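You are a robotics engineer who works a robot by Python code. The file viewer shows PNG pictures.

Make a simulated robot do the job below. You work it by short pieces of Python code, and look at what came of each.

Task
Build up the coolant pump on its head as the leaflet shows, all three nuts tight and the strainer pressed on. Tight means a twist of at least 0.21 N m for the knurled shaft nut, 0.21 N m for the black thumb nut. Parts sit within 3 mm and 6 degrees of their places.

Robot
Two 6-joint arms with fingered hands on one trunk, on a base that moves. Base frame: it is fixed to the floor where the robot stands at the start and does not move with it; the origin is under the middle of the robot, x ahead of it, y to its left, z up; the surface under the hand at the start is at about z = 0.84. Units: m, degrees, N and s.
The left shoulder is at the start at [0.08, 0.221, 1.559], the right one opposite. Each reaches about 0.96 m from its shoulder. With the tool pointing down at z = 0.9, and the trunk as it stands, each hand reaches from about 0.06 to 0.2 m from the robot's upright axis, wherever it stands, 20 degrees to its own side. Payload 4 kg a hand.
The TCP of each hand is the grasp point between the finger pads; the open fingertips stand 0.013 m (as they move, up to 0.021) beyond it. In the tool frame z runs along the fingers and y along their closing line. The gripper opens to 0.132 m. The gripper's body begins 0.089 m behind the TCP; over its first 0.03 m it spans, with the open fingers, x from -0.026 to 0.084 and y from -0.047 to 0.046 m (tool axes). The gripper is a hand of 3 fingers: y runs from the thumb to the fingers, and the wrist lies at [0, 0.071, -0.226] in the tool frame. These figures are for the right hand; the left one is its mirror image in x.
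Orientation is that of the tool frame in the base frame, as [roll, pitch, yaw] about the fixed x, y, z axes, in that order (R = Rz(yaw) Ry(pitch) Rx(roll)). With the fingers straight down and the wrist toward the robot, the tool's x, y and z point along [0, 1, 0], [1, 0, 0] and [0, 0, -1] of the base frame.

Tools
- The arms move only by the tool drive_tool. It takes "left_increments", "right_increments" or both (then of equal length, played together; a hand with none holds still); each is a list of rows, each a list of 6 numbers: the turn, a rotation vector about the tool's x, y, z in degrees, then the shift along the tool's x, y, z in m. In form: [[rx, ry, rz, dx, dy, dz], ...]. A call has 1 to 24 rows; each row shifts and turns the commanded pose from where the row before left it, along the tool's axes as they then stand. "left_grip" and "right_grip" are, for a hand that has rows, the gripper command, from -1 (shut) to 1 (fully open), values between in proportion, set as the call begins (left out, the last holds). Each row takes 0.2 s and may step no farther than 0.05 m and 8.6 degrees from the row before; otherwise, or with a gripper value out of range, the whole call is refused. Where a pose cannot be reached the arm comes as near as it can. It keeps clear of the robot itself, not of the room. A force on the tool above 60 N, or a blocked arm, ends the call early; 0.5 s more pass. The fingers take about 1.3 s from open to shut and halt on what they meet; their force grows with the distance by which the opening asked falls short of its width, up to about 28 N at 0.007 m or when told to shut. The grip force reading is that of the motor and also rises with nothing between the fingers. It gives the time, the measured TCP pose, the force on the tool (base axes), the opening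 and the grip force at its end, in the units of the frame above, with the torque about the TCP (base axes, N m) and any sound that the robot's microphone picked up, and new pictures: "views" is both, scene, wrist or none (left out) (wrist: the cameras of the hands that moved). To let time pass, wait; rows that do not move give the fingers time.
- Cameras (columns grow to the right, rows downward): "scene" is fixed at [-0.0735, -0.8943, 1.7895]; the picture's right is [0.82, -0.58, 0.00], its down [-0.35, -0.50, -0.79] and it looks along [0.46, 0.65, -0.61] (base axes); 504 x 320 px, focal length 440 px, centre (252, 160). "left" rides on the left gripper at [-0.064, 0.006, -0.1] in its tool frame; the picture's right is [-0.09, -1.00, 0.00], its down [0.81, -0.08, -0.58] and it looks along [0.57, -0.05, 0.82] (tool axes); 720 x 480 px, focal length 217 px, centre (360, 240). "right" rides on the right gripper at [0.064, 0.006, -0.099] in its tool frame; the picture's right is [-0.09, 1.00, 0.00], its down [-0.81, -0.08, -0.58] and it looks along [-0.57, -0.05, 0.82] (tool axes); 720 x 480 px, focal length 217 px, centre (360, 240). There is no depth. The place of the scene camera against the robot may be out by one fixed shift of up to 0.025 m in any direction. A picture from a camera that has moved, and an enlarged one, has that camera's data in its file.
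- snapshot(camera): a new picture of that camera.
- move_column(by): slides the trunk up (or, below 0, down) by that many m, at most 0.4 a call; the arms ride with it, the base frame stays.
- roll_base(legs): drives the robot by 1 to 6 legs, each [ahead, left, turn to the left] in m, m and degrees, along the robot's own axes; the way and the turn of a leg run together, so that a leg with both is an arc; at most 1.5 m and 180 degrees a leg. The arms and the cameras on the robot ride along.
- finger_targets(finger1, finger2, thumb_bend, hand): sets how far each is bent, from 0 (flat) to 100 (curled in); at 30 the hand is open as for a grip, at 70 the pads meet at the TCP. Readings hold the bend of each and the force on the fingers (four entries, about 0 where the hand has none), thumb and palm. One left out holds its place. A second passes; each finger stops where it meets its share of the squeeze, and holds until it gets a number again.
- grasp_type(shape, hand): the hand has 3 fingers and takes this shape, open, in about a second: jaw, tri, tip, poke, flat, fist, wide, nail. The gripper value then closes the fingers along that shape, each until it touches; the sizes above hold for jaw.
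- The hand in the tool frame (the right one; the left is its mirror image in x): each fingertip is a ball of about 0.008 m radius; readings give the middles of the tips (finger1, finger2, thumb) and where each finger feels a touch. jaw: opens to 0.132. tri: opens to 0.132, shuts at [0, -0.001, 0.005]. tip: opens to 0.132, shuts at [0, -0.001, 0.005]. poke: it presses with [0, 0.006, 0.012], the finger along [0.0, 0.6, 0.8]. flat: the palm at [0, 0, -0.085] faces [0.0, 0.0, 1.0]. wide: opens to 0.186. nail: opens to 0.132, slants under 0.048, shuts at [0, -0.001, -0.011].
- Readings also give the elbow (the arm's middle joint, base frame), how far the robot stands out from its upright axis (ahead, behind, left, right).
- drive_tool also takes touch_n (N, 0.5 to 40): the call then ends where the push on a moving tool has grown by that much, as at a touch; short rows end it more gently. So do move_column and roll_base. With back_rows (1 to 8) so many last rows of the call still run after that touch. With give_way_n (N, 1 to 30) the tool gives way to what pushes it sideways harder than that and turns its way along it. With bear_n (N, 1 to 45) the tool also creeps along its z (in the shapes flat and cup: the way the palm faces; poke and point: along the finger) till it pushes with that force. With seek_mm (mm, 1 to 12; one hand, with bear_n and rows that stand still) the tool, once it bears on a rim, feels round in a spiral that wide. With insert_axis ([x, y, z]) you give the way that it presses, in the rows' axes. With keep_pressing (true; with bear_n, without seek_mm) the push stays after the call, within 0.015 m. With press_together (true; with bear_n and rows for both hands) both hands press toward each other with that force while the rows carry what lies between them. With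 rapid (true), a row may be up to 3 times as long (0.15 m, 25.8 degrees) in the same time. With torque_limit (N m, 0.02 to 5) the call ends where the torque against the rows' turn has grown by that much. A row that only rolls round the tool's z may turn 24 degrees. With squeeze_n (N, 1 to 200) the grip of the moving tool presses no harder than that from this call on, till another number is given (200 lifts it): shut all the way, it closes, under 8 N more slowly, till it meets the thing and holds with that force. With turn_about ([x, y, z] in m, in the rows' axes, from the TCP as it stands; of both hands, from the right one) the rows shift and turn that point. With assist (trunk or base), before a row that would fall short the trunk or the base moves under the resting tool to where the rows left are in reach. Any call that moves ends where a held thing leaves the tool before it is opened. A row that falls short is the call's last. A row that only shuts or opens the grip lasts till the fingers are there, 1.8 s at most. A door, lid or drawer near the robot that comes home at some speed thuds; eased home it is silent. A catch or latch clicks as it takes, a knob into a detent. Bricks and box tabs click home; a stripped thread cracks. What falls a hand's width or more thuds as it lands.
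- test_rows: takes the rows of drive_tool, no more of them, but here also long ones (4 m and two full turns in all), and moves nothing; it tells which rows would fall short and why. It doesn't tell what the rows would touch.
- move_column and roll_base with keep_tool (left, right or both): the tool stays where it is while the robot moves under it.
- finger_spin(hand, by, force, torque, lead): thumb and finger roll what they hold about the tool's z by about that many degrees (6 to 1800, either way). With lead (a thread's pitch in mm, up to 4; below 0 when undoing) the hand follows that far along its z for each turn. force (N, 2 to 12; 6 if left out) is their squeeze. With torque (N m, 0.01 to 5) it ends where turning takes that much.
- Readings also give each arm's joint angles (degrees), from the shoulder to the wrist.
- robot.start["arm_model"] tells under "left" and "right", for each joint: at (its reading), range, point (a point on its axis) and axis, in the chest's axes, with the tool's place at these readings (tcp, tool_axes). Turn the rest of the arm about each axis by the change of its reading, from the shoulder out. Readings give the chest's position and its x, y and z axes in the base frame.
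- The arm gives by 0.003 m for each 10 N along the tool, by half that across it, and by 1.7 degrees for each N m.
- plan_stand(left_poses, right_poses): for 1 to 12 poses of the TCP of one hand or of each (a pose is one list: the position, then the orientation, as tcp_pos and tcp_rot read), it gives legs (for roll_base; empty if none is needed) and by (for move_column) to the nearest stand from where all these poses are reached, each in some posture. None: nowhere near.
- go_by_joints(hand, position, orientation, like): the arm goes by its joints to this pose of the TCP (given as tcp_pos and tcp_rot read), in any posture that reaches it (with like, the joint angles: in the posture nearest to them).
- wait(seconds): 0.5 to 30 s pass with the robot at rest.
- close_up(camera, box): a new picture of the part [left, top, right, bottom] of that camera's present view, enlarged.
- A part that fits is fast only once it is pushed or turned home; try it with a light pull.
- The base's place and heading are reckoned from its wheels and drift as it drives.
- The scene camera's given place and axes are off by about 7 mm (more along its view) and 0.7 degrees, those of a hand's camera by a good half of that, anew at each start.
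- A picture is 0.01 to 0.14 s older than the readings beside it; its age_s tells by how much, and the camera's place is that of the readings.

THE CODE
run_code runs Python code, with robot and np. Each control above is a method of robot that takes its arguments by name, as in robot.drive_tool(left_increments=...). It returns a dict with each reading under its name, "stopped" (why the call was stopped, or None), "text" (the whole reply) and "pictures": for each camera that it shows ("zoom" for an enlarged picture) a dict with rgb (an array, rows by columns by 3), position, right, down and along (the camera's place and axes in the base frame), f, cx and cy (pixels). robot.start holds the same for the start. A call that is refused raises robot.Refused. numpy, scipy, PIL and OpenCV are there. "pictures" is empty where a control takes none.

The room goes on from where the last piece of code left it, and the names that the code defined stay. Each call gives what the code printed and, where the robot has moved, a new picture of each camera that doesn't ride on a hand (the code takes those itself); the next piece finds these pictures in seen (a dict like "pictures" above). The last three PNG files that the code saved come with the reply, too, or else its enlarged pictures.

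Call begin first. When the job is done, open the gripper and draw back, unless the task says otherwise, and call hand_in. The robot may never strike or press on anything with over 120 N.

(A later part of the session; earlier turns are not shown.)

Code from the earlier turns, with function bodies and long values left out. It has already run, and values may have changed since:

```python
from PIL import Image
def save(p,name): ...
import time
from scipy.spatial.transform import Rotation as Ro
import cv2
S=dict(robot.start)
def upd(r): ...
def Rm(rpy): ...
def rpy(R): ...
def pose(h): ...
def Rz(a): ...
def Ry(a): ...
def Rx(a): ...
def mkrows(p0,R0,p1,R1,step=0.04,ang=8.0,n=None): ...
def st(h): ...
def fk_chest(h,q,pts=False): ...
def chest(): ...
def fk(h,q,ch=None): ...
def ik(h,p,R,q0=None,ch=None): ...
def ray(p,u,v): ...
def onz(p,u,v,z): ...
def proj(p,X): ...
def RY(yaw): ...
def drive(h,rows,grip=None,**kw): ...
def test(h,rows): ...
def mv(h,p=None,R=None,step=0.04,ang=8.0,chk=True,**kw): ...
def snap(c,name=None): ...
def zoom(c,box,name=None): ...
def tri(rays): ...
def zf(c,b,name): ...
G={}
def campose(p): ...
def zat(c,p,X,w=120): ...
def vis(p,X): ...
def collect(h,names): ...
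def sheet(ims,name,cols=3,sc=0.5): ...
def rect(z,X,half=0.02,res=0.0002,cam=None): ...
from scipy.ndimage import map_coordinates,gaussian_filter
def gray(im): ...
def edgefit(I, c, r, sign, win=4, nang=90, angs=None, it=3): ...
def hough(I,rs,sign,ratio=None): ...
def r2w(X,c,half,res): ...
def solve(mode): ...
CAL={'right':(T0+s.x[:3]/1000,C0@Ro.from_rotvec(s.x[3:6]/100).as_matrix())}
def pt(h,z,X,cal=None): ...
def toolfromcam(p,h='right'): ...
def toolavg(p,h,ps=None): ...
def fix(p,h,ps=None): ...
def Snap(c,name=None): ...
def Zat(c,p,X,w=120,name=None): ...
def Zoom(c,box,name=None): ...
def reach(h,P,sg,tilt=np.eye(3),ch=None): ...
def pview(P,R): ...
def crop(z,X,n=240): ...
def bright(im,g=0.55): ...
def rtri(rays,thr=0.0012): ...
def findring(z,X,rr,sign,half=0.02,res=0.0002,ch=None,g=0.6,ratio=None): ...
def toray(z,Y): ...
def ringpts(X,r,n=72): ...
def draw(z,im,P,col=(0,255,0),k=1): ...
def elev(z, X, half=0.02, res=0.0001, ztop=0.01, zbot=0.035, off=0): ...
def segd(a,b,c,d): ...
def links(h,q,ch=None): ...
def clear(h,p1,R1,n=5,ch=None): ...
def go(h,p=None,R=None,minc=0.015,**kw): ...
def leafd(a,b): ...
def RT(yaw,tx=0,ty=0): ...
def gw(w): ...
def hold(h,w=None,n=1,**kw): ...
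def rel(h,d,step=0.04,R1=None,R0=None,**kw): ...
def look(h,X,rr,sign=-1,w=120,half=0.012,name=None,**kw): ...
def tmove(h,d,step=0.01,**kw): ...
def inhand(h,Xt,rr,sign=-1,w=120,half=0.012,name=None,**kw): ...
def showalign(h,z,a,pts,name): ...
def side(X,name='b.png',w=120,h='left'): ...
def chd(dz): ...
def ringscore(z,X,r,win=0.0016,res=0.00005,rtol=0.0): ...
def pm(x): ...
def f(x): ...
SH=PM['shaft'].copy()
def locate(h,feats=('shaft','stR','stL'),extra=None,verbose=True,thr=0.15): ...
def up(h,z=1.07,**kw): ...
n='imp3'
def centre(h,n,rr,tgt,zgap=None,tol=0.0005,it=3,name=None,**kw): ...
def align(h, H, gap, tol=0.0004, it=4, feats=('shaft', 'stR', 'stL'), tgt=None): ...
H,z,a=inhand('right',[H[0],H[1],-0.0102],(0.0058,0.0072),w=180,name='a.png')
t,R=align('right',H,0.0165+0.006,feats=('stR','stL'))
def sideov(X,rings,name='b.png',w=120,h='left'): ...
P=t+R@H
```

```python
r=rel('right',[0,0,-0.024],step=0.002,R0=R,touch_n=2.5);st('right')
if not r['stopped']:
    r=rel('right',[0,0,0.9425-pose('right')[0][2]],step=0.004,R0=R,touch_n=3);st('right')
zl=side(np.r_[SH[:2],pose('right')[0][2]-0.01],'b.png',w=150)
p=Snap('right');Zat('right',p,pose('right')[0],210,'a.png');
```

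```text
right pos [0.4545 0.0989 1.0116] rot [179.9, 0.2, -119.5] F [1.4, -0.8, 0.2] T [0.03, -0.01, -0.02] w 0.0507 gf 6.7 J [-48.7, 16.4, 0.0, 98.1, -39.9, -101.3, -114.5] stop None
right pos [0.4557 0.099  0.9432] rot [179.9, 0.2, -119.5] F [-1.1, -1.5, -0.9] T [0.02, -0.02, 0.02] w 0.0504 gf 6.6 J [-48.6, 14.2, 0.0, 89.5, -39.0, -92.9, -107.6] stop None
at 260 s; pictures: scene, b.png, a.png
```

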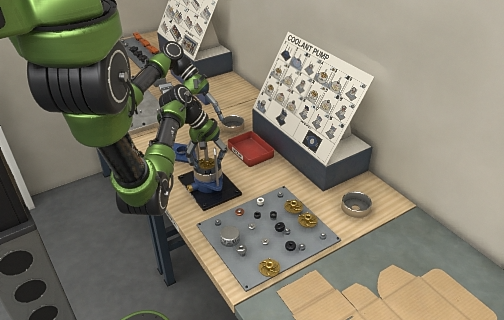

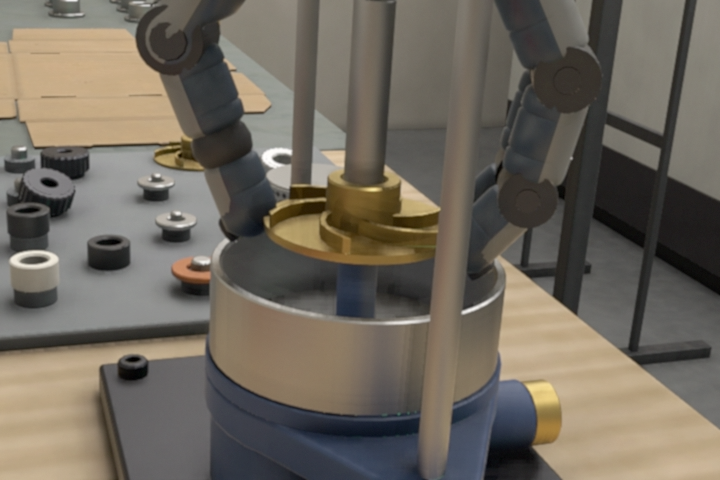

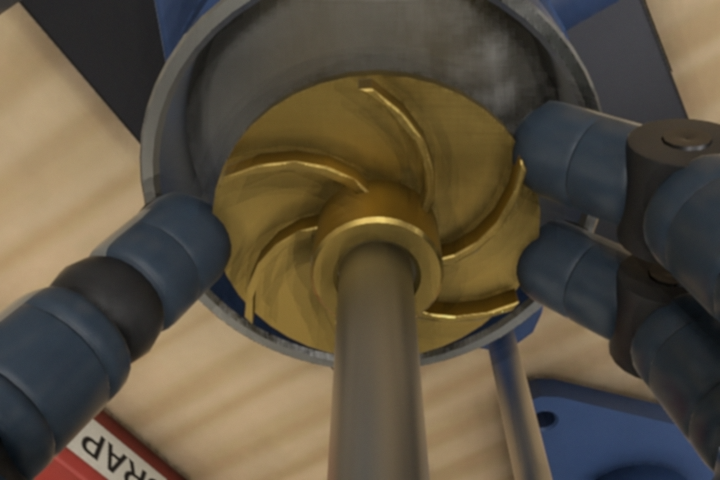

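```python
r=hold('right',0.064);st('right')
up('right',1.065)
def axisheight(h,X0,r,sign=-1,half=0.014,w=120,name=None,res=0.0002,**kw):
    # height of a ring that is centred on the shaft, from its place in the picture
    t,R,_=locate(h);p=Snap(h);z=Zat(h,p,X0,w);dt=t-p['tool'][0]
    Y,rr,e,im=findring(z,X0,(r*0.93,r*1.07),sign,half,res,**kw);o,d=toray(z,Y);o=o+dt
    k=((SH[:2]-o[:2])@d[:2])/(d[:2]@d[:2]);P=o+k*d
    print('ring r %.4f e %.2f'%(rr,e),'height %.4f'%P[2],'side off',((P-SH)[:2]*1000).round(2))
    a=bright(z['rgb'],0.75).copy();draw(z,a,ringpts(Y,rr))
    if name: Image.fromarray(a).save(name)
    return P
P=axisheight('right',np.r_[SH[:2],0.922],0.0105,sign=1,name='a.png')
zl=side(np.r_[SH[:2],0.92],'b.png',w=120)
```

```text
right pos [0.456  0.0993 0.943 ] rot [179.9, 0.2, -119.5] F [0.3, 0.3, -1.2] T [-0.04, 0.01, 0.0] w 0.0638 gf 0.0 J [-48.6, 14.2, 0.0, 89.4, -39.0, -92.9, -107.6] stop None
locate [('shaft', np.float64(0.23)), ('stR', np.float64(0.24))] corr [-0.26 -0.11  0.1 ] cost 0.2
ring r 0.0104 e 0.11 height 0.9216 side off [-0.13  0.09]
at 266 s; pictures: scene, a.png, b.png
```

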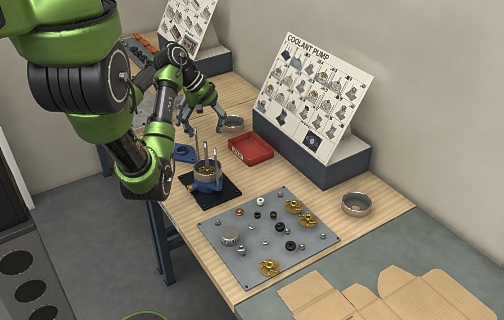

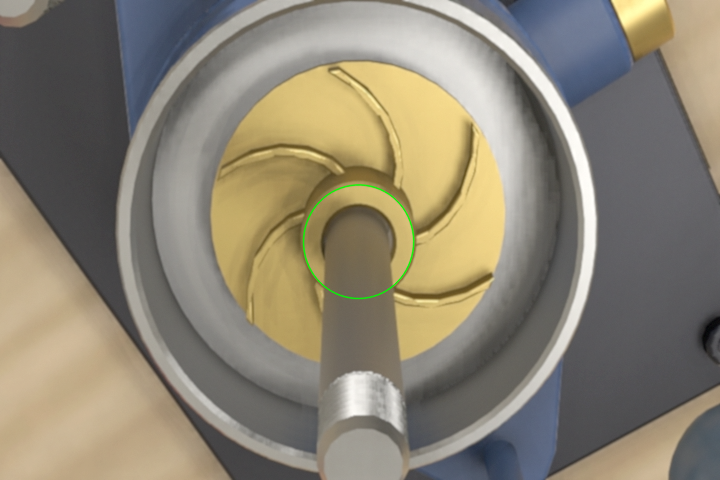

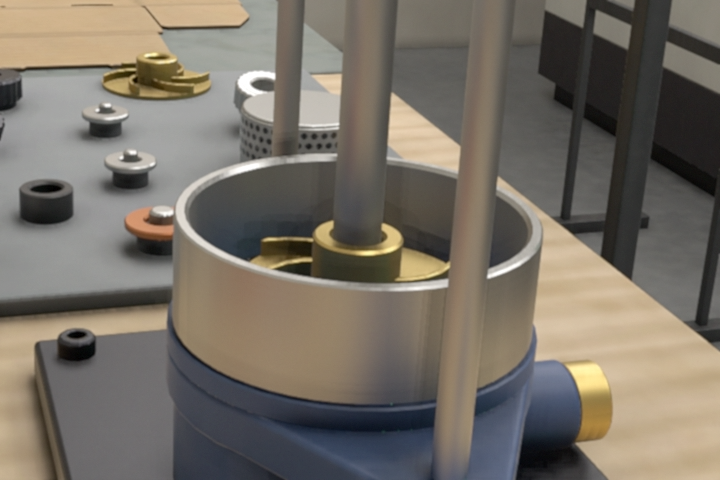

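```python
RS=(0.0058,0.0072)
def pick_spacer(n,yaw,w=0.027,top=-0.0006,ch=None):
    R=RY(yaw)
    drive('right',[[0]*6],grip=gw(w),squeeze_n=8)
    go('right',G[n]+[0.002,0,0.07],R)
    go('right',G[n]+[0.002,0,0.03],R,step=0.02)
    e=centre('right',n,RS,[0,0.0025],zgap=0.017,ch=ch)
    r=tmove('right',[0,0,e[2]-top],step=0.003,touch_n=3);st('right')
    if r['stopped']: raise RuntimeError('touch')
    Y,z,a=look('right',G[n],RS,name='a.png',ch=ch);t,R=z['tool'];e=R.T@(Y-t)
    drive('right',[[0]*6],grip=-1,squeeze_n=8);hold('right',n=3);print(S['right_finger forces'],S.get('right_touch'))
    tmove('right',[0,0,-0.02],step=0.005);st('right')
    H,z,a=inhand('right',[0,0.003,top],RS,name='b.png',ch=ch)
    return H
go('right',[0.50,-0.08,1.06],RY(-105))
G['spA'][2]=0.869
H=pick_spacer('spA',-93)
```

```text
seen [ 0.5298 -0.1442  0.869 ] r 0.0072 e 0.16 in tool [ 2.9106  2.7481 29.3875] tilt [0.08 0.06]
seen [ 0.5288 -0.1439  0.869 ] r 0.0072 e 0.14 in tool [ 0.2223  1.5824 17.1082] tilt [0.1  0.03]
seen [ 0.5288 -0.1439  0.869 ] r 0.0072 e 0.13 in tool [ 0.0391  1.6007 17.0001] tilt [0.1  0.02]
right pos [ 0.5318 -0.1451  0.8672] rot [-180.0, 0.1, -93.1] F [-0.1, -0.1, -0.7] T [0.03, -0.01, 0.0] w 0.0286 gf 0.1 J [-11.8, 0.8, 0.0, 93.8, -11.6, -56.0, -161.8] stop None
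seen [ 0.5287 -0.145   0.869 ] r 0.0071 e 0.19 in tool [ 0.913   3.4242 -1.9057] tilt [-0.    0.07]
[3.4, 3.0, 0.0, 0.1, 6.1, 0.0] [[0.0088, 0.0081, 0.0054], [-0.0085, 0.0091, 0.0047], [0.0003, -0.008, 0.0025]]
right pos [ 0.5317 -0.1457  0.8875] rot [-179.9, 0.0, -93.1] F [0.6, 0.5, 0.0] T [-0.04, 0.01, 0.0] w 0.0135 gf 8.1 J [-11.8, 0.7, 0.0, 97.2, -11.3, -59.1, -162.6] stop None
seen [ 0.5295 -0.1448  0.888 ] r 0.0072 e 0.19 in tool [-0.7961  2.2301 -0.5981] tilt [0.1  0.03]
at 279 s; pictures: scene, a.png, b.png
```

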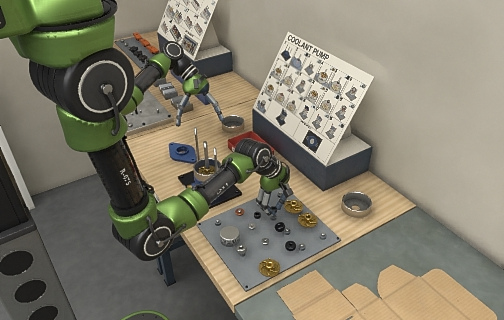

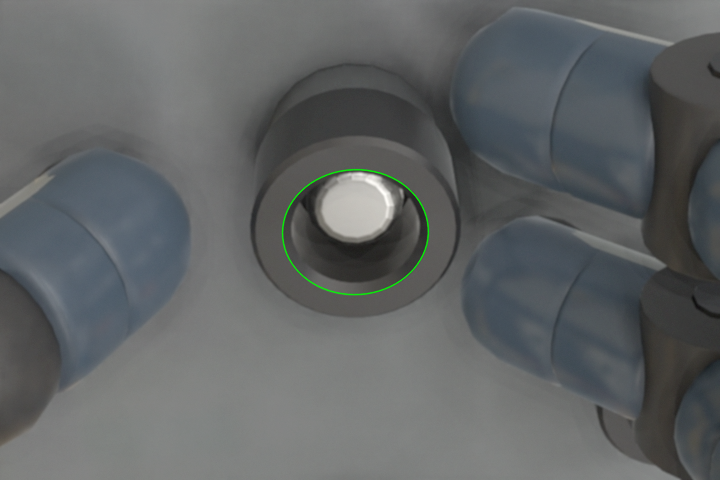

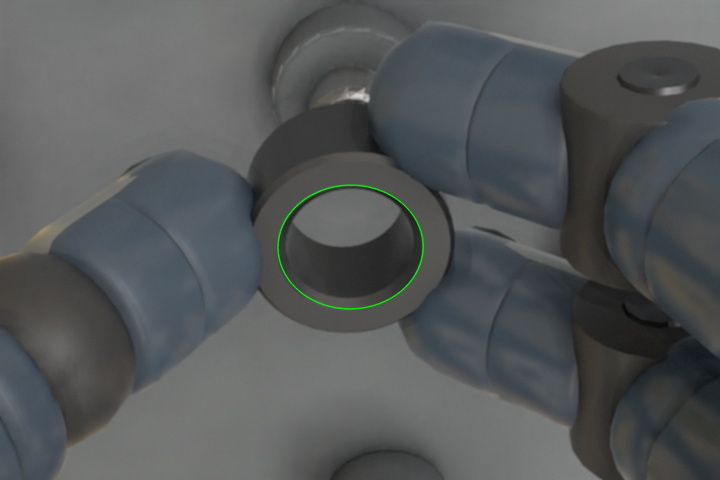

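```python
from scipy.optimize import minimize
def axR(a,b): return Ro.from_rotvec(np.radians([a,b,0])).as_matrix()
def modelpts(h,z,x,model,N=64):
    # x: top centre (mm, tool frame), tilt about tool x,y (deg); part axis points along +z tool (down)
    T,C=CAL[h];Rp=axR(x[3],x[4]);c=np.array(x[:3])/1000;A=np.linspace(0,2*np.pi,N,endpoint=False)
    cam=Rp.T@(T-c);out=[]
    for r,dz,kind,*ex in model:
        L=np.c_[r*np.cos(A),r*np.sin(A),dz+0*A];Tn=np.c_[-np.sin(A),np.cos(A),0*A]
        if kind=='top': m=np.ones(N,bool)
        elif kind=='out': m=(np.cos(A)*(cam[0]-L[:,0])+np.sin(A)*(cam[1]-L[:,1]))>0.01
        elif kind=='in':
            k=(L[:,2]-0.0005)/(L[:,2]-cam[2]);Q=L+(cam-L)*k[:,None];m=np.hypot(Q[:,0],Q[:,1])<(ex[0] if ex else r)-0.0003
        def pr(L):
            d=(L@Rp.T+c-T)@C;return np.c_[z['cx']+z['f']*d[:,0]/d[:,2],z['cy']+z['f']*d[:,1]/d[:,2]]-0.5
        uv=pr(L);t=pr(L+Tn*1e-4)-uv;t/=np.linalg.norm(t,axis=1)[:,None];out.append((uv[m],t[m]))
    return out
def fitpose(h,z,x0,model,spread=(1,1,1,5,5),name=None,starts=30,prior=(9,9,1.5,30,30)):
    Gs=[]
    for sg in(3.0,1.2):
        J=np.log(gaussian_filter(z['rgb'].astype(np.float32),(sg,sg,0))+15);gy,gx=np.gradient(J,axis=(0,1))
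        Gs.append([(gx*gx).sum(2)*sg**2,(gx*gy).sum(2)*sg**2,(gy*gy).sum(2)*sg**2])
    x0=np.array(x0,float)
    def cost(x,k):
        o=modelpts(h,z,x,model);tot=0
        for uv,t in o:
            if len(uv)==0: continue
            a,b,c=[map_coordinates(g,[uv[:,1],uv[:,0]],order=1) for g in Gs[k]]
            gn=np.sqrt(np.maximum(a*t[:,1]**2-2*b*t[:,0]*t[:,1]+c*t[:,0]**2,0));gt=np.sqrt(np.maximum(a*t[:,0]**2+2*b*t[:,0]*t[:,1]+c*t[:,1]**2,0))
            v=np.maximum(gn-1.5*gt,0);tot+=(v/(v+0.08)).sum()
        return -tot+0.5*(((x-x0)/np.array(prior))**2).sum()
    rng=np.random.default_rng(0);sp=np.array(spread,float);cand=[x0]+[x0+rng.normal(size=5)*sp for i in range(600)]
    cand.sort(key=lambda x:cost(x,0));res=[]
    for x in cand[:max(3,starts//4)]:
        for k,ss in((0,0.5),(1,0.15)):
            x=minimize(cost,x,args=(k,),method='Nelder-Mead',options=dict(initial_simplex=np.vstack([x,x+np.diag([.6,.6,1,4,4])*ss]),maxfev=350,xatol=0.01,fatol=0.01)).x
        res.append((cost(x,1),x))
    res.sort(key=lambda r:r[0]);x=res[0][1]
    print('fit',[(round(c,1),list(map(float,x_.round(1)))) for c,x_ in res[:3]])
    im=bright(z['rgb'],0.7).copy()
    for uv,t in modelpts(h,z,x,model):
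        for q in uv: cv2.circle(im,(int(q[0]*16),int(q[1]*16)),18,(0,255,0),-1,cv2.LINE_AA,4)
    if name: Image.fromarray(im).save(name)
    return x
MSP=[(0.0065,0.0007,'top'),(0.0072,0,'top'),(0.0100,0.0007,'top'),(0.0065,0.0108,'in'),(0.010,0.0108,'out')]
t0=time.time()
p=Snap('right');t,R=p['tool'];z=Zat('right',p,t+R@H);x=fitpose('right',z,np.r_[H*1000,0,0],MSP,name='a.png');print(time.time()-t0)
print(S['right_fingertips'],S['right_touch'])
```

```text
fit [(np.float64(-111.4), [-1.6, 2.2, 0.4, 2.4, 1.4]), (np.float64(-111.0), [-1.5, 2.2, 0.3, 2.5, 1.7]), (np.float64(-110.3), [-1.3, 2.2, -0.1, 3.0, 2.1])]
14.338594198226929
[[0.0116, 0.0134, 0.0048], [-0.0118, 0.014, 0.0047], [0.0004, -0.0144, 0.0026]] [[0.0081, 0.0084, 0.0056], [-0.0083, 0.0087, 0.0053], [-0.0002, -0.0082, 0.0032]]
at 279 s; pictures: a.png
```

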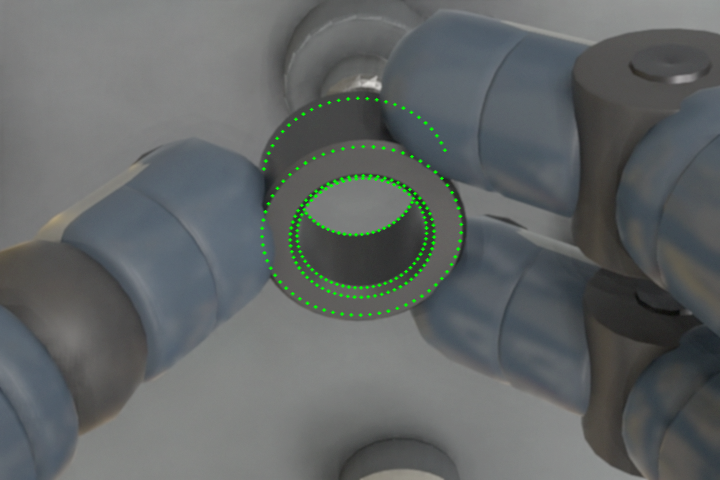

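```python
def toshaft(H,hgt,yaw=-120,gap=0.006,via=(0.53,-0.05,1.065),r=0.0103,feats=('shaft','stR','stL')):
    if via is not None: go('right',list(via),RY((yaw-100)/2),step=0.03)
    R=RY(yaw);P=SH-R@H+[0,0,hgt+0.03];P[2]=max(P[2],1.06)
    go('right',P,R,step=0.025)
    t,R=align('right',H,hgt+gap,feats=feats);P=t+R@H
    sideov(SH+[0,0,0.005],[(SH,0.0049,(255,0,0)),(P,r,(0,255,0)),(P-[0,0,hgt],r,(0,255,0))])
    return t,R
H=np.array([-0.0008,0.002,-0.0004])
t,R=toshaft(H,0.0115,feats=('stR','stL'))
Zat('right',Snap('right'),t+R@H,120,'a.png');
```

```text
locate [('stR', np.float64(0.24))] corr [ 0.  -0.7 -0. ] cost 0.7
  part-target [-1.76  0.57 42.28] tilt [-0.    0.07]
locate [('stR', np.float64(0.24)), ('stL', np.float64(0.15))] corr [ 0.45 -0.45  1.09] cost 2.1
  part-target [ 0.09  1.22 18.03] tilt [-0.31  0.21]
locate [('stR', np.float64(0.24))] corr [ 0.5  -0.7   0.12] cost 1.1
  part-target [ 0.58 -0.09 15.95] tilt [-0.31  0.16]
locate [('stR', np.float64(0.24))] corr [ 0.72 -1.12  0.15] cost 2.2
  part-target [-0.71 -0.39 18.27] tilt [-0.34  0.17]
at 287 s; pictures: scene, b.png, a.png
```

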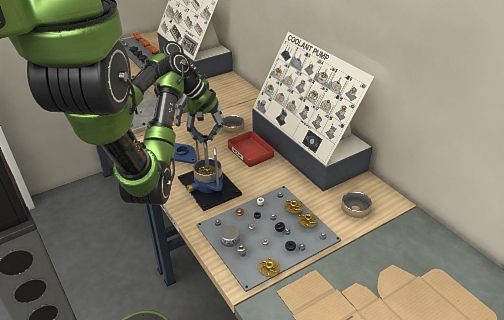

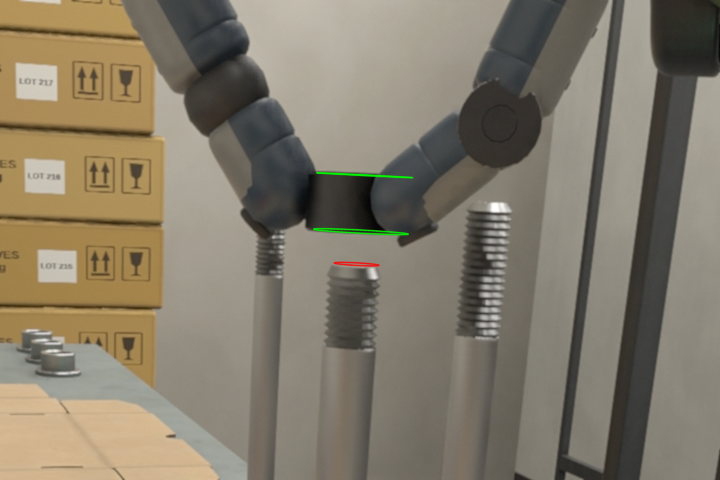

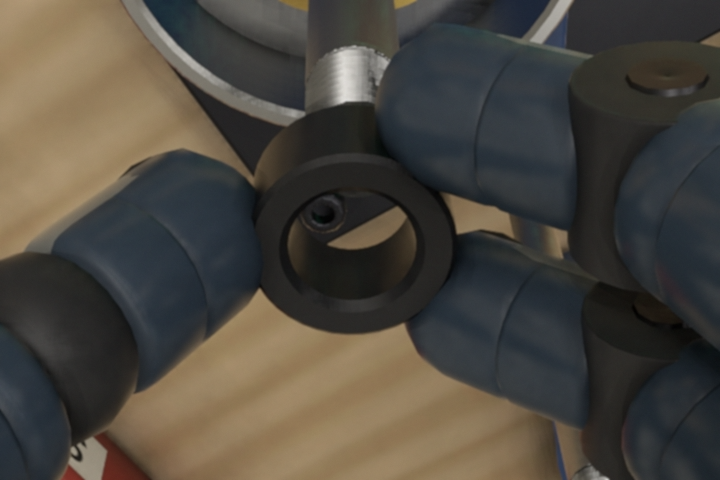

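```python
def slide(R,zend,first=0.022,tn=3):
    r=rel('right',[0,0,-first],step=0.002,R0=R,touch_n=tn);st('right')
    if r['stopped']: return False
    dz=zend-pose('right')[0][2]
    if dz<-0.001:
        r=rel('right',[0,0,dz],step=0.004,R0=R,touch_n=tn+1);st('right')
    return not r['stopped']
ok=slide(R,0.9365)
zl=side(np.r_[SH[:2],pose('right')[0][2]-0.01],'b.png',w=150)
if ok:
    hold('right',0.026);up('right',1.065)
    P=axisheight('right',np.r_[SH[:2],0.9335],0.0103,sign=-1,name='a.png')
    zl=side(np.r_[SH[:2],0.93],'c.png',w=120)
```

```text
!! stopped in row 8 (right hand): the force on the tool changed by as much as was asked; the commanded pose now lies on the row's line, as far along as the tool got
STOPPED stopped in row 8 (right hand): the force on the tool changed by as much as was asked; the commanded pose now lies on the row's line, as far along as the tool got
right pos [0.4566 0.0994 1.0288] rot [179.7, 0.0, -120.0] F [-1.7, -0.4, 0.0] T [0.0, 0.03, 0.0] w 0.0139 gf 7.0 J [-48.3, 17.9, 0.0, 99.3, -40.0, -103.7, -116.3] stop stopped in row 8 (right hand): the force on the tool changed by as much as was asked; the commanded pose now lies on the row's line, as far along as the tool got
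at 289 s; pictures: scene, b.png
```

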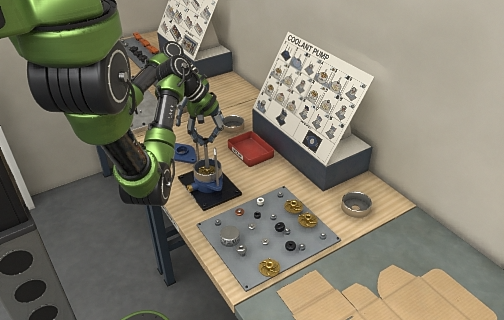

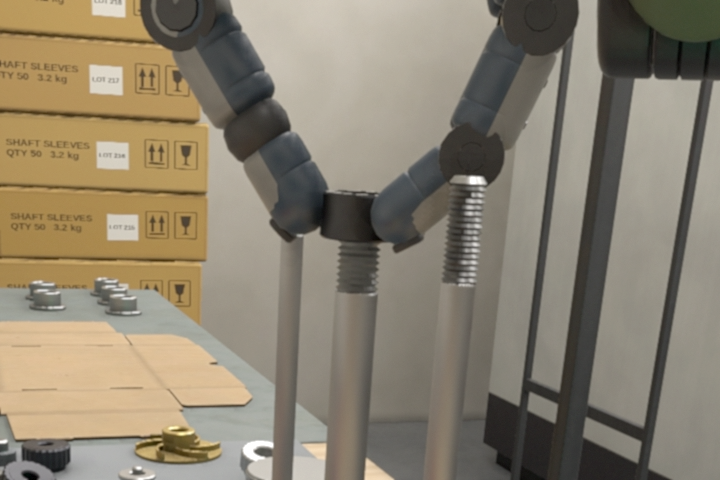

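```python
def slide2(R,zend,tn=4,maxit=8,h='right',step=0.003):
    for i in range(maxit):
        hold(h,n=3);F=np.array(S[h+'_mean force']);dz=zend-pose(h)[0][2]
        print('  z %.4f'%pose(h)[0][2],'F',F)
        if dz>-0.0012: return True
        if F[2]>3.5: return False
        lat=np.clip(F[:2]*0.00025,-0.0008,0.0008)
        if np.linalg.norm(F[:2])>1: rel(h,[*lat,0],R0=R)
        rel(h,[0,0,max(dz,-0.07)],step=step,R0=R,touch_n=tn)
    return False
ok=slide2(R,0.9365)
zl=side(np.r_[SH[:2],pose('right')[0][2]-0.01],'b.png',w=150)
if ok:
    hold('right',0.026);up('right',1.065)
    P=axisheight('right',np.r_[SH[:2],0.9335],0.0103,sign=-1,name='a.png')
    zl=side(np.r_[SH[:2],0.93],'c.png',w=120)
```

```text
z 1.0291 F [-1.77 -0.21 -0.62]
  z 0.9601 F [-0.08  0.2   0.12]
  z 0.9387 F [ 0.64 -0.13  0.07]
  z 0.9355 F [ 0.02 -0.4   0.47]
locate [('shaft', np.float64(0.19)), ('stR', np.float64(0.24))] corr [-0.   -0.31  0.48] cost 0.6
ring r 0.0110 e 0.53 height 0.9275 side off [ 0.44 -0.3 ]
at 307 s; pictures: scene, b.png, a.png, c.png
```

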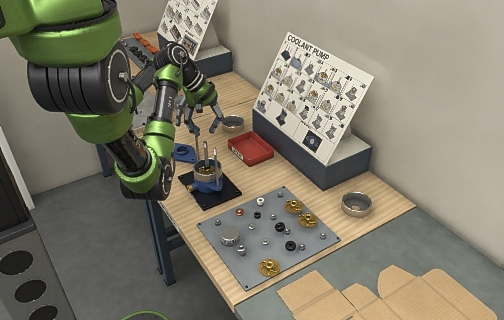

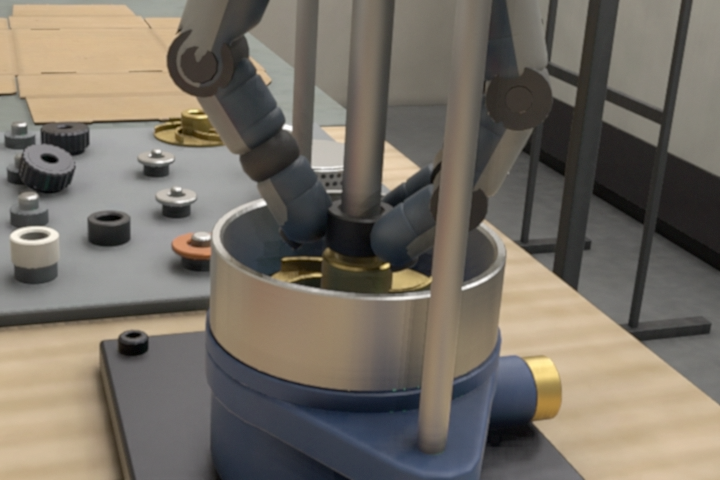

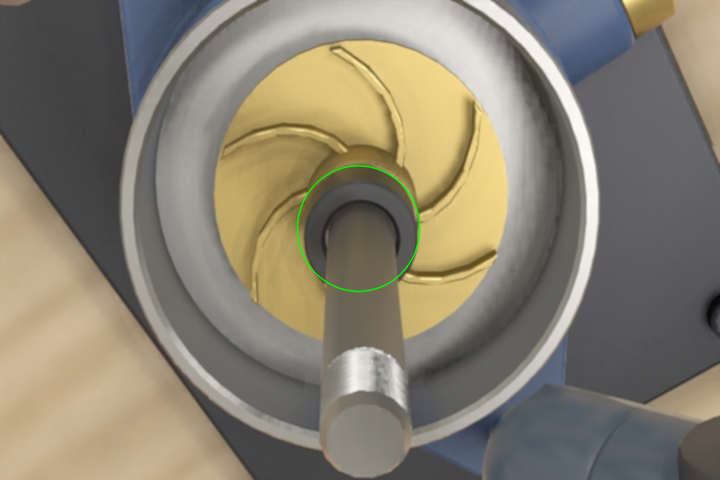

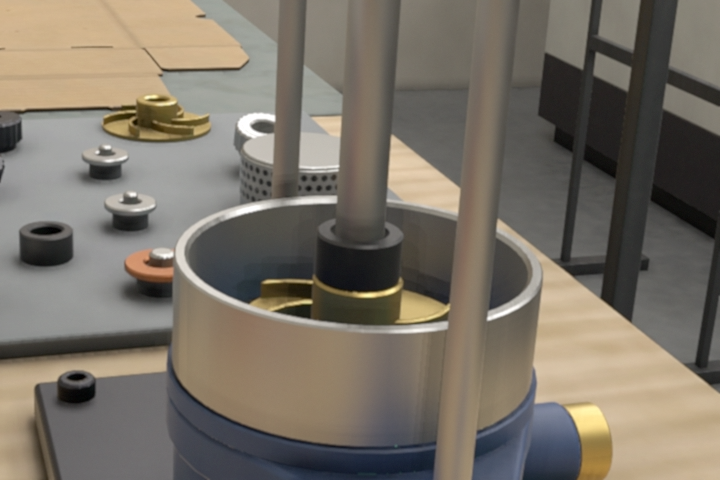

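```python
go('right',[0.52,-0.10,1.06],RY(-115))
go('right',[0.68,-0.27,1.0],RY(-115))
drive('right',[[0]*6],grip=gw(0.104))
G['b2']=np.array([0.765,-0.255,0.8725])
Y,z,a=look('right',G['b2'],(0.039,0.043),w=180,half=0.065,res=0.0003,g=1,name='a.png');G['b2']=Y
for dz in(0,-0.04,-0.06,-0.08,-0.1):
    q,e=ik('right',G['b2'],RY(-115),[0,30,0,50,-30,-50,-140],chd(dz));print(dz,q.round(0),round(e,1))
```

```text
seen [ 0.7629 -0.2571  0.8725] r 0.0409 e 0.28 in tool [-47.4394 -68.8591 127.2527] tilt [0.13 0.01]
0 [   1.   52.    0.   12.  -32.  -29. -133.] 6.2
-0.04 [   1.   45.    0.   33.  -23.  -43. -144.] 0.0
-0.06 [   1.   43.    0.   40.  -21.  -48. -147.] 0.0
-0.08 [   1.   42.    0.   45.  -20.  -52. -149.] 0.0
-0.1 [   1.   42.    0.   50.  -19.  -56. -150.] 0.0
at 312 s; pictures: scene, a.png
```

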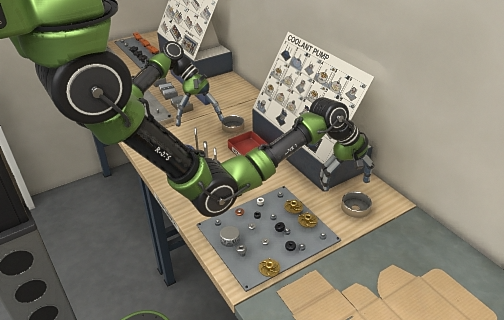

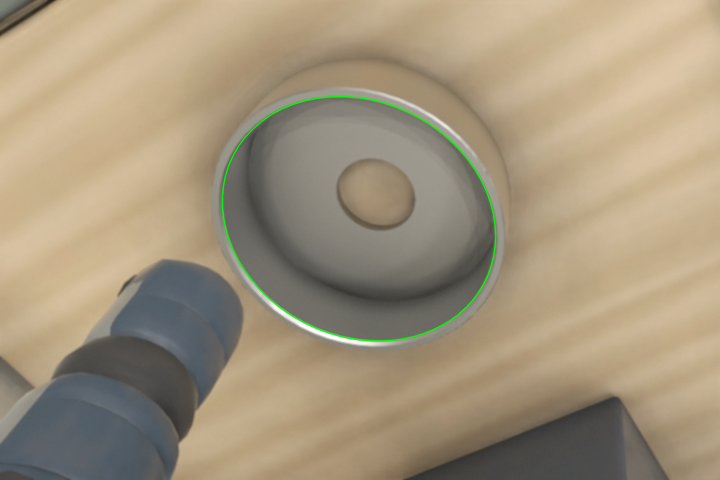

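```python
upd(robot.move_column(by=-0.05,keep_tool='both'));st('left')
RB=(0.039,0.043);KB=dict(half=0.055,res=0.0003,g=1)
def pick_bowl(h,n,R,top=-0.003):
    drive(h,[[0]*6],grip=gw(0.104))
    go(h,G[n]+[0,0,0.08],R);go(h,G[n]+[0,0,0.03],R,step=0.02)
    e=centre(h,n,RB,[0,0.0003],zgap=0.02,tol=0.001,w=270,**KB)
    r=tmove(h,[0,0,e[2]-top],step=0.004,touch_n=3);st(h)
    if r['stopped']: raise RuntimeError('touch')
    drive(h,[[0]*6],grip=-1,squeeze_n=16);hold(h,n=3);print(S[h+'_finger forces'],S.get(h+'_touch'))
    tmove(h,[0,0,-0.025],step=0.005);hold(h,n=4);st(h);print(S[h+'_mean force'])
    return bowl_inhand(h,[0,0,top],'a.png')
def bowl_inhand(h,H,name=None):
    for i in range(2):
        p=Snap(h);t,R=p['tool'];X=t+R@np.array(H);z=Zat(h,p,X,270)
        Y,r,e,im=findring(z,X,RB,-1,**KB);Y=z['position']+(Y-z['position'])*0.0410/r;H=R.T@(Y-t)
    print('bowl in hand',(H*1000).round(2),'r',round(r,5),'e',round(e,2))
    a=z['rgb'].copy();draw(z,a,ringpts(Y,0.041))
    if name: Image.fromarray(a).save(name)
    return H
H=pick_bowl('right','b2',RY(-115))
```

```text
left pos [0.5288 0.26   0.9888] rot [-179.9, -35.0, -115.1] F [0.3, 0.0, 0.2] T [-0.02, 0.0, 0.02] w 0.132 gf 0.1 J [23.1, 16.4, 0.0, 95.7, 51.3, -98.0, 159.1] stop None
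seen [ 0.7631 -0.2569  0.8725] r 0.0409 e 0.41 in tool [ 1.5718 -0.3244 31.91  ] tilt [0.12 0.02]
seen [ 0.7631 -0.2571  0.8725] r 0.0405 e 0.44 in tool [-0.3771 -0.5676 18.6352] tilt [ 0.12 -0.  ]
seen [ 0.763  -0.2571  0.8725] r 0.0406 e 0.29 in tool [-0.4866 -0.8039 19.0905] tilt [0.12 0.  ]
right pos [ 0.7639 -0.2592  0.8727] rot [-179.9, -0.1, -115.1] F [-0.1, 0.0, 0.0] T [0.02, 0.01, -0.03] w 0.1043 gf 0.0 J [0.8, 42.7, 0.0, 39.8, -21.2, -46.8, -146.1] stop None
[8.4, 8.0, 0.0, 0.0, 17.3, 0.1] [[0.0093, 0.044, 0.0045], [-0.0103, 0.0449, 0.0049], [-0.0002, -0.0427, 0.0042]]
right pos [ 0.7641 -0.2579  0.897 ] rot [179.6, 0.0, -115.1] F [-0.8, -0.9, -4.1] T [0.02, 0.0, 0.02] w 0.0803 gf 15.9 J [0.9, 41.4, 0.0, 46.7, -19.1, -52.3, -148.9] stop None
[-0.13, -0.09, -3.48]
bowl in hand [-1.05  1.86  0.56] r 0.04102 e 0.35
at 325 s; pictures: scene, a.png
```

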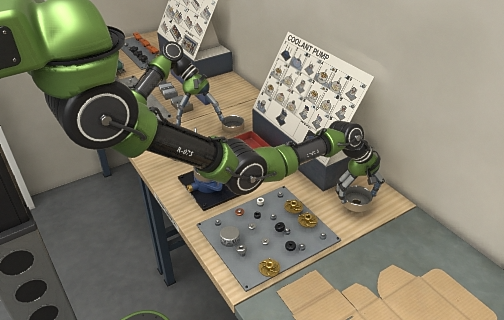

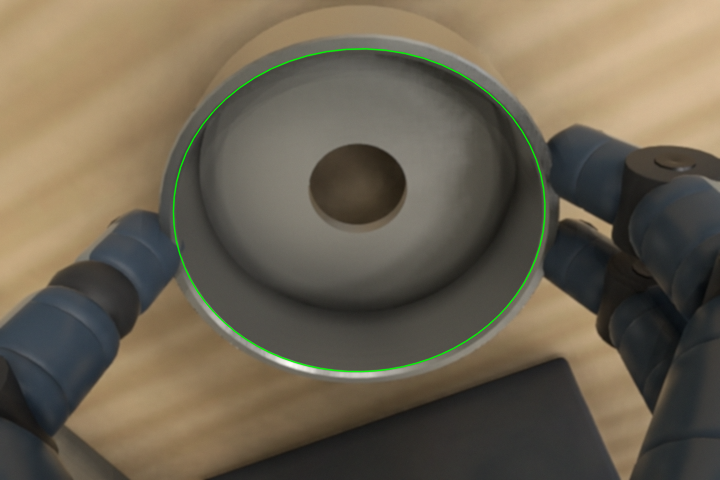

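```python
go('right',[0.66,-0.22,1.0],RY(-115),step=0.02)
upd(robot.move_column(by=0.05,keep_tool='both'))
go('right',[0.58,0.03,1.08],RY(-118),step=0.025)
R=RY(-120);go('right',SH-R@H+[0,0,0.058],R,step=0.02)
H=bowl_inhand('right',H)
t,R=align('right',H,0.045,tol=0.001,feats=('stR','stL'))
r=rel('right',[0,0,0.972-(t+R@H)[2]],step=0.006,R0=R,touch_n=4);st('right')
H=bowl_inhand('right',H)
t,R=align('right',H,0.964-SH[2],tol=0.0005)
zl=side(np.r_[SH[:2],0.94],'b.png',w=120)
```

```text
bowl in hand [-1.52  1.43  1.35] r 0.041 e 0.25
locate [('stR', np.float64(0.24))] corr [-0.11 -0.57 -0.04] cost 0.5
  part-target [ 1.72 -1.09 56.32] tilt [0.22 0.07]
locate [('stR', np.float64(0.24))] corr [-0.67  0.05 -0.12] cost 0.7
  part-target [-0.46  0.12 44.38] tilt [0.13 0.13]
right pos [0.4541 0.0984 0.9751] rot [-179.9, 0.2, -119.8] F [1.3, -1.1, -3.9] T [-0.01, 0.0, -0.01] w 0.0795 gf 16.1 J [-48.7, 15.0, 0.0, 94.1, -39.5, -97.2, -110.8] stop None
bowl in hand [-1.69  1.34  1.79] r 0.04102 e 0.24
locate [('shaft', np.float64(0.2)), ('stR', np.float64(0.2))] corr [ 0.15 -0.18  0.72] cost 0.9
  part-target [ -0.23   0.28 -49.03] tilt [0.15 0.03]
locate [('shaft', np.float64(0.21)), ('stR', np.float64(0.21))] corr [ 0.42 -0.58  0.77] cost 1.8
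  part-target [ -0.35   0.72 -58.71] tilt [0.13 0.09]
locate [('shaft', np.float64(0.21)), ('stR', np.float64(0.21))] corr [-0.07 -0.84  0.28] cost 1.1
  part-target [  0.75   0.25 -58.72] tilt [0.05 0.06]
locate [('shaft', np.float64(0.19)), ('stR', np.float64(0.19))] corr [ 0.27 -0.54  1.29] cost 2.4
  part-target [  0.24   0.16 -58.45] tilt [0.16 0.07]
at 341 s; pictures: scene, b.png
```

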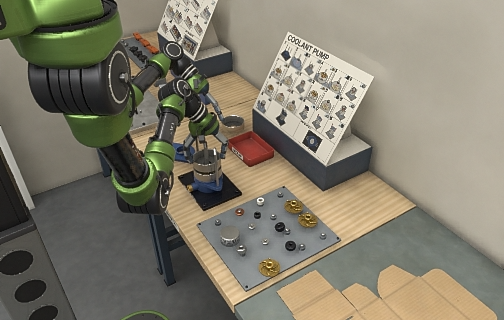

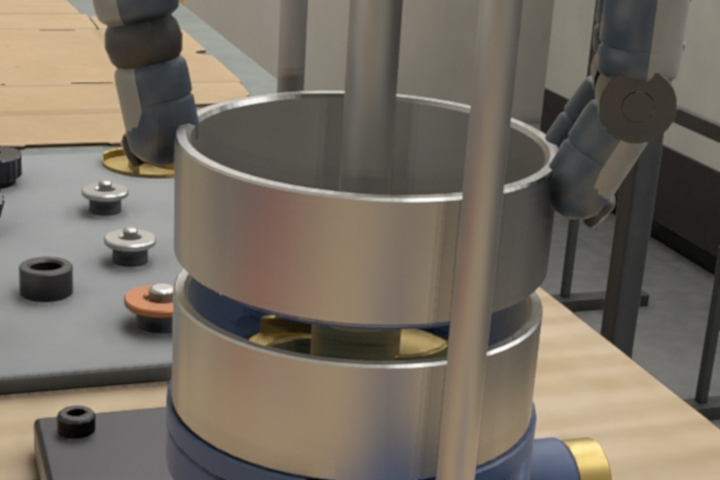

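```python
r=rel('right',[0,0,-0.013],step=0.0015,R0=R,touch_n=5);hold('right',n=3);st('right');print(S['right_mean force'])
t,R,_=locate('right');H=bowl_inhand('right',H);print(t+R@H)
zl=side(np.r_[SH[:2],0.94],'b.png',w=120)
```

```text
right pos [0.4541 0.0971 0.9548] rot [-180.0, 0.2, -119.7] F [-0.4, -1.0, 0.7] T [0.02, 0.02, 0.03] w 0.0795 gf 15.7 J [-48.6, 14.4, 0.0, 91.5, -39.2, -94.7, -108.8] stop None
[-0.73, -0.84, 0.4]
locate [('shaft', np.float64(0.18)), ('stR', np.float64(0.17))] corr [ 0.05 -0.19  0.87] cost 1.1
bowl in hand [-1.3   1.17  0.45] r 0.04104 e 0.34
[0.4538 0.0996 0.9551]
at 344 s; pictures: scene, b.png
```

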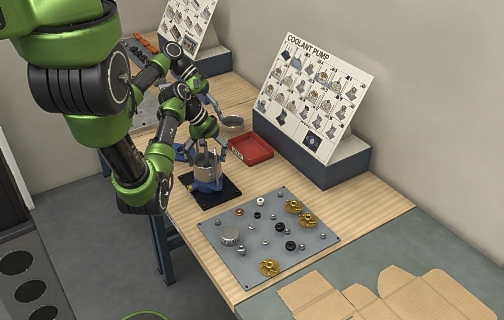

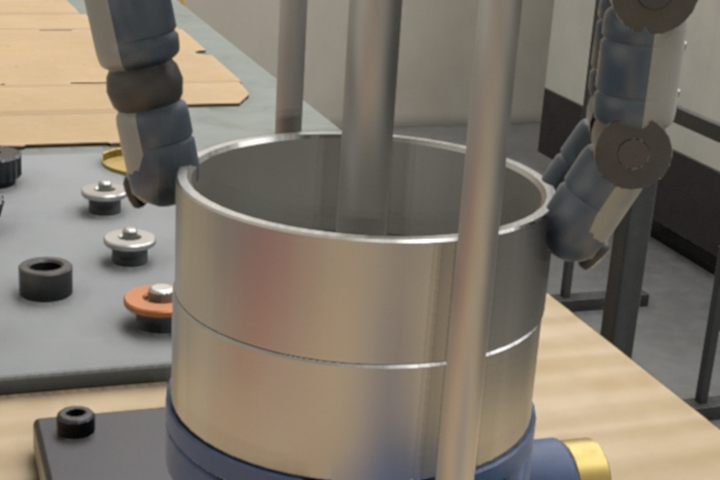

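```python
hold('right',0.1);up('right',1.065)
def pick_imp(n,yaw,back=0.0006):
    R=RY(yaw);drive('right',[[0]*6],grip=gw(0.066),squeeze_n=7)
    go('right',G[n]+[0.001,0,0.07],R);go('right',G[n]+[0.001,0,0.025],R,step=0.02)
    e=centre('right',n,RS,[0,0.0012],zgap=0.012,tol=0.0008)
    tmove('right',[0,0,e[2]+0.003],step=0.005,touch_n=3)
    r=tmove('right',[0,0,0.012],step=0.002,touch_n=2.5);st('right')
    Y,z,a=look('right',G[n],RS,w=210);t,R=z['tool'];e=R.T@(Y-t)
    if not r['stopped'] or not(-0.0135<e[2]<-0.008): raise RuntimeError('height')
    tmove('right',[0,0,-back])
    drive('right',[[0]*6],grip=-1,squeeze_n=7);hold('right',n=4);print(S['right_finger forces'],S.get('right_touch'))
    tmove('right',[0,0,-0.004],step=0.002);hold('right',n=5);print(S['right_finger forces'],S.get('right_touch'),S['right_mean force'])
    H,z,a=inhand('right',[0,0.001,-0.0102],RS,w=180,name='a.png')
    return H
go('right',[0.57,-0.08,1.06],RY(-110))
H=pick_imp('imp2',-100)
zl=side(G['imp2'],'b.png')
```

```text
seen [ 0.6037 -0.1491  0.8731] r 0.0066 e 0.33 in tool [-1.8402 -1.6776 26.7878] tilt [-0.13 -0.23]
seen [ 0.6041 -0.1499  0.8731] r 0.0065 e 0.31 in tool [ 1.2729  0.8374 10.8809] tilt [-0.08 -0.36]
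seen [ 0.6037 -0.1509  0.8731] r 0.0065 e 0.25 in tool [ 0.0904  1.5158 11.8453] tilt [-0.15 -0.28]
!! stopped in row 6 (right hand): the force on the tool changed by as much as was asked; the commanded pose now lies on the row's line, as far along as the tool got
STOPPED stopped in row 6 (right hand): the force on the tool changed by as much as was asked; the commanded pose now lies on the row's line, as far along as the tool got
right pos [ 0.6052 -0.151   0.8631] rot [180.0, -0.4, -100.1] F [0.0, -0.6, -0.5] T [0.02, -0.01, 0.02] w 0.0651 gf 0.1 J [-10.5, 12.5, 0.0, 78.7, -16.4, -54.2, -154.4] stop stopped in row 6 (right hand): the force on the tool changed by as much as was asked; the commanded pose now lies on the row's line, as far along as the tool got
seen [ 0.6034 -0.1502  0.8731] r 0.0065 e 0.29 in tool [  0.8227   1.6471 -10.7381] tilt [-0.14 -0.36]
[3.5, 2.9, 0.0, 0.0, 6.3, 0.0] [[0.0109, 0.0283, 0.0057], [-0.0102, 0.0277, 0.005], [0.0003, -0.0269, 0.0037]]
[3.6, 3.0, 0.0, 0.0, 6.2, 0.0] [[0.0109, 0.0278, 0.0051], [-0.0081, 0.0272, 0.0054], [0.0009, -0.0271, 0.0045]] [0.01, 0.33, -0.53]
seen [ 0.6033 -0.1505  0.8767] r 0.0064 e 0.29 in tool [  0.6502   1.7929 -10.1965] tilt [-0.04 -0.32]
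at 365 s; pictures: scene, a.png, b.png
```

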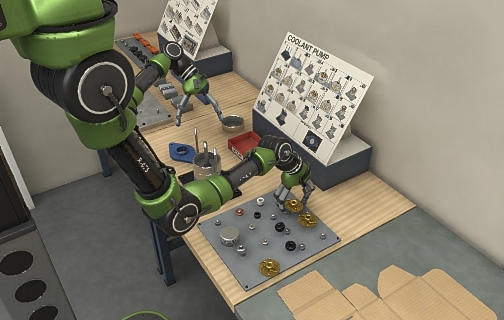

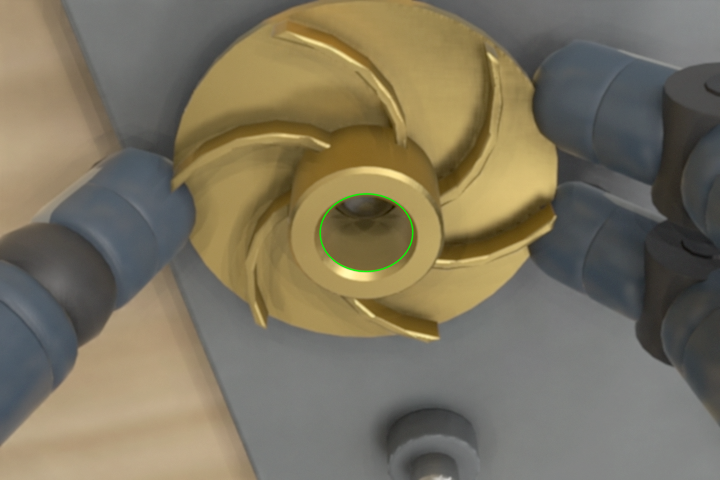

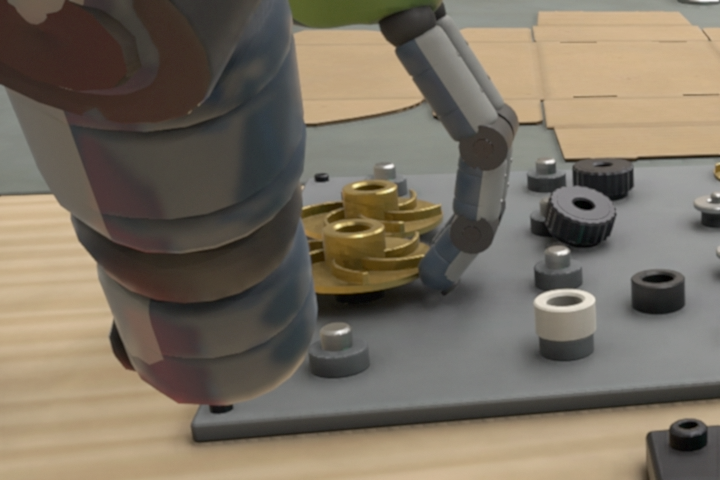

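```python
def carry_imp(H):
    tmove('right',[0,0,-0.02],step=0.005)
    go('right',[0.57,-0.03,1.065],RY(-115),step=0.025)
    R=RY(-120);go('right',SH-R@H+[0,0,0.0165+0.028],R,step=0.02)
    H,z,a=inhand('right',[H[0],H[1],-0.0102],RS,w=180,name='a.png')
    t,R=align('right',H,0.0165+0.006,tol=0.0006,feats=('stR','stL'));P=t+R@H
    sideov(SH+[0,0,0.005],[(SH,0.0049,(255,0,0)),(P,0.0105,(0,255,0)),(P-[0,0,0.0165],0.027,(0,255,0))])
    return H,t,R
H,t,R=carry_imp(H)
```

```text
seen [0.4552 0.1014 1.0674] r 0.0065 e 0.39 in tool [  0.9887   1.6638 -10.2   ] tilt [-0.13  0.02]
locate [('stR', np.float64(0.24))] corr [-0.06 -1.   -0.01] cost 1.2
  part-target [ 0.95  0.25 44.73] tilt [-0.13 -0.01]
locate [('stR', np.float64(0.24)), ('stL', np.float64(0.17))] corr [ 0.5  -0.76  0.84] cost 2.2
  part-target [ 1.29 -0.86 22.26] tilt [-0.31  0.05]
locate [('stR', np.float64(0.24)), ('stL', np.float64(0.17))] corr [-0.24 -1.08  0.53] cost 2.1
  part-target [-0.15 -0.37 21.97] tilt [-0.27  0.09]
at 373 s; pictures: scene, a.png, b.png
```

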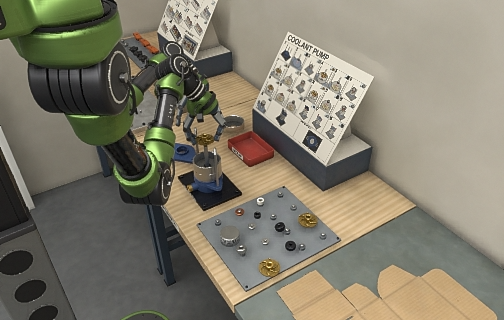

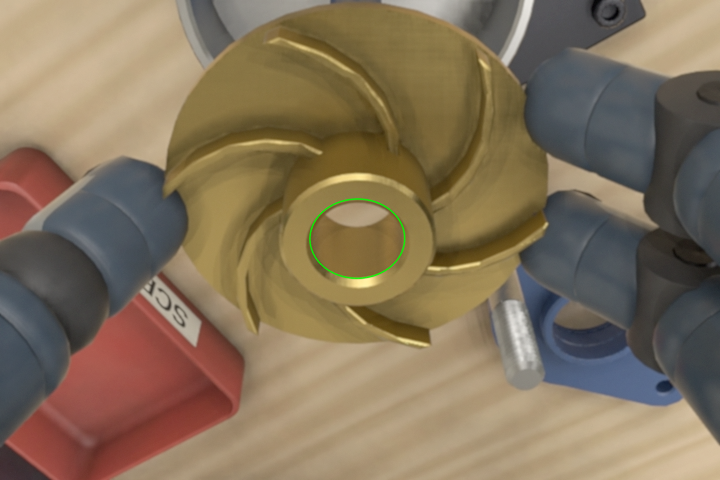

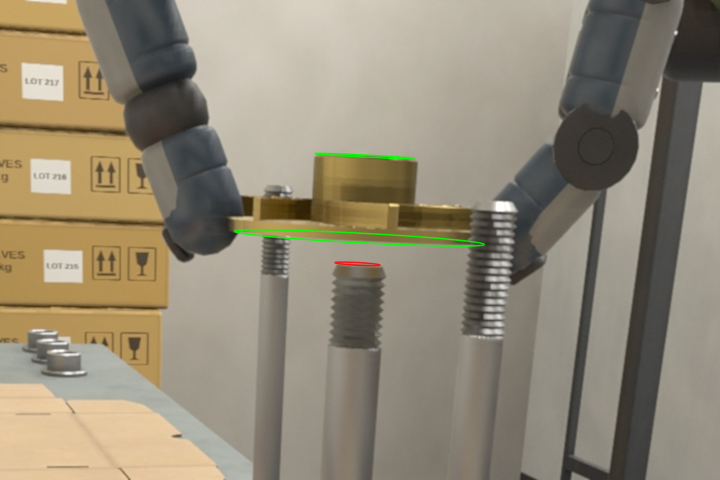

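```python
def drop_imp(R,rim):
    r=rel('right',[0,0,-0.024],step=0.002,R0=R,touch_n=3);st('right')
    ok=slide2(R,rim+0.0155)
    zl=side(np.r_[SH[:2],pose('right')[0][2]-0.01],'b.png',w=150)
    if ok:
        hold('right',0.064);up('right',1.065)
        P=axisheight('right',np.r_[SH[:2],rim-0.005],0.0105,sign=1,name='a.png')
        zl=side(np.r_[SH[:2],rim],'c.png',w=120)
drop_imp(R,0.955)
```

```text
right pos [0.4554 0.0995 1.0114] rot [179.7, -0.1, -120.4] F [-0.1, 0.2, -1.2] T [0.01, 0.01, -0.03] w 0.051 gf 7.0 J [-48.5, 17.0, 0.0, 97.5, -39.9, -101.9, -114.2] stop None
  z 1.0115 F [-0.25 -0.3  -1.2 ]
  z 0.9695 F [-0.65 -0.16 -1.12]
locate [('shaft', np.float64(0.24)), ('stR', np.float64(0.24))] corr [-0.3  -0.9   0.21] cost 1.7
ring r 0.0104 e 0.07 height 0.9502 side off [-0.11  0.07]
at 386 s; pictures: scene, b.png, a.png, c.png
```

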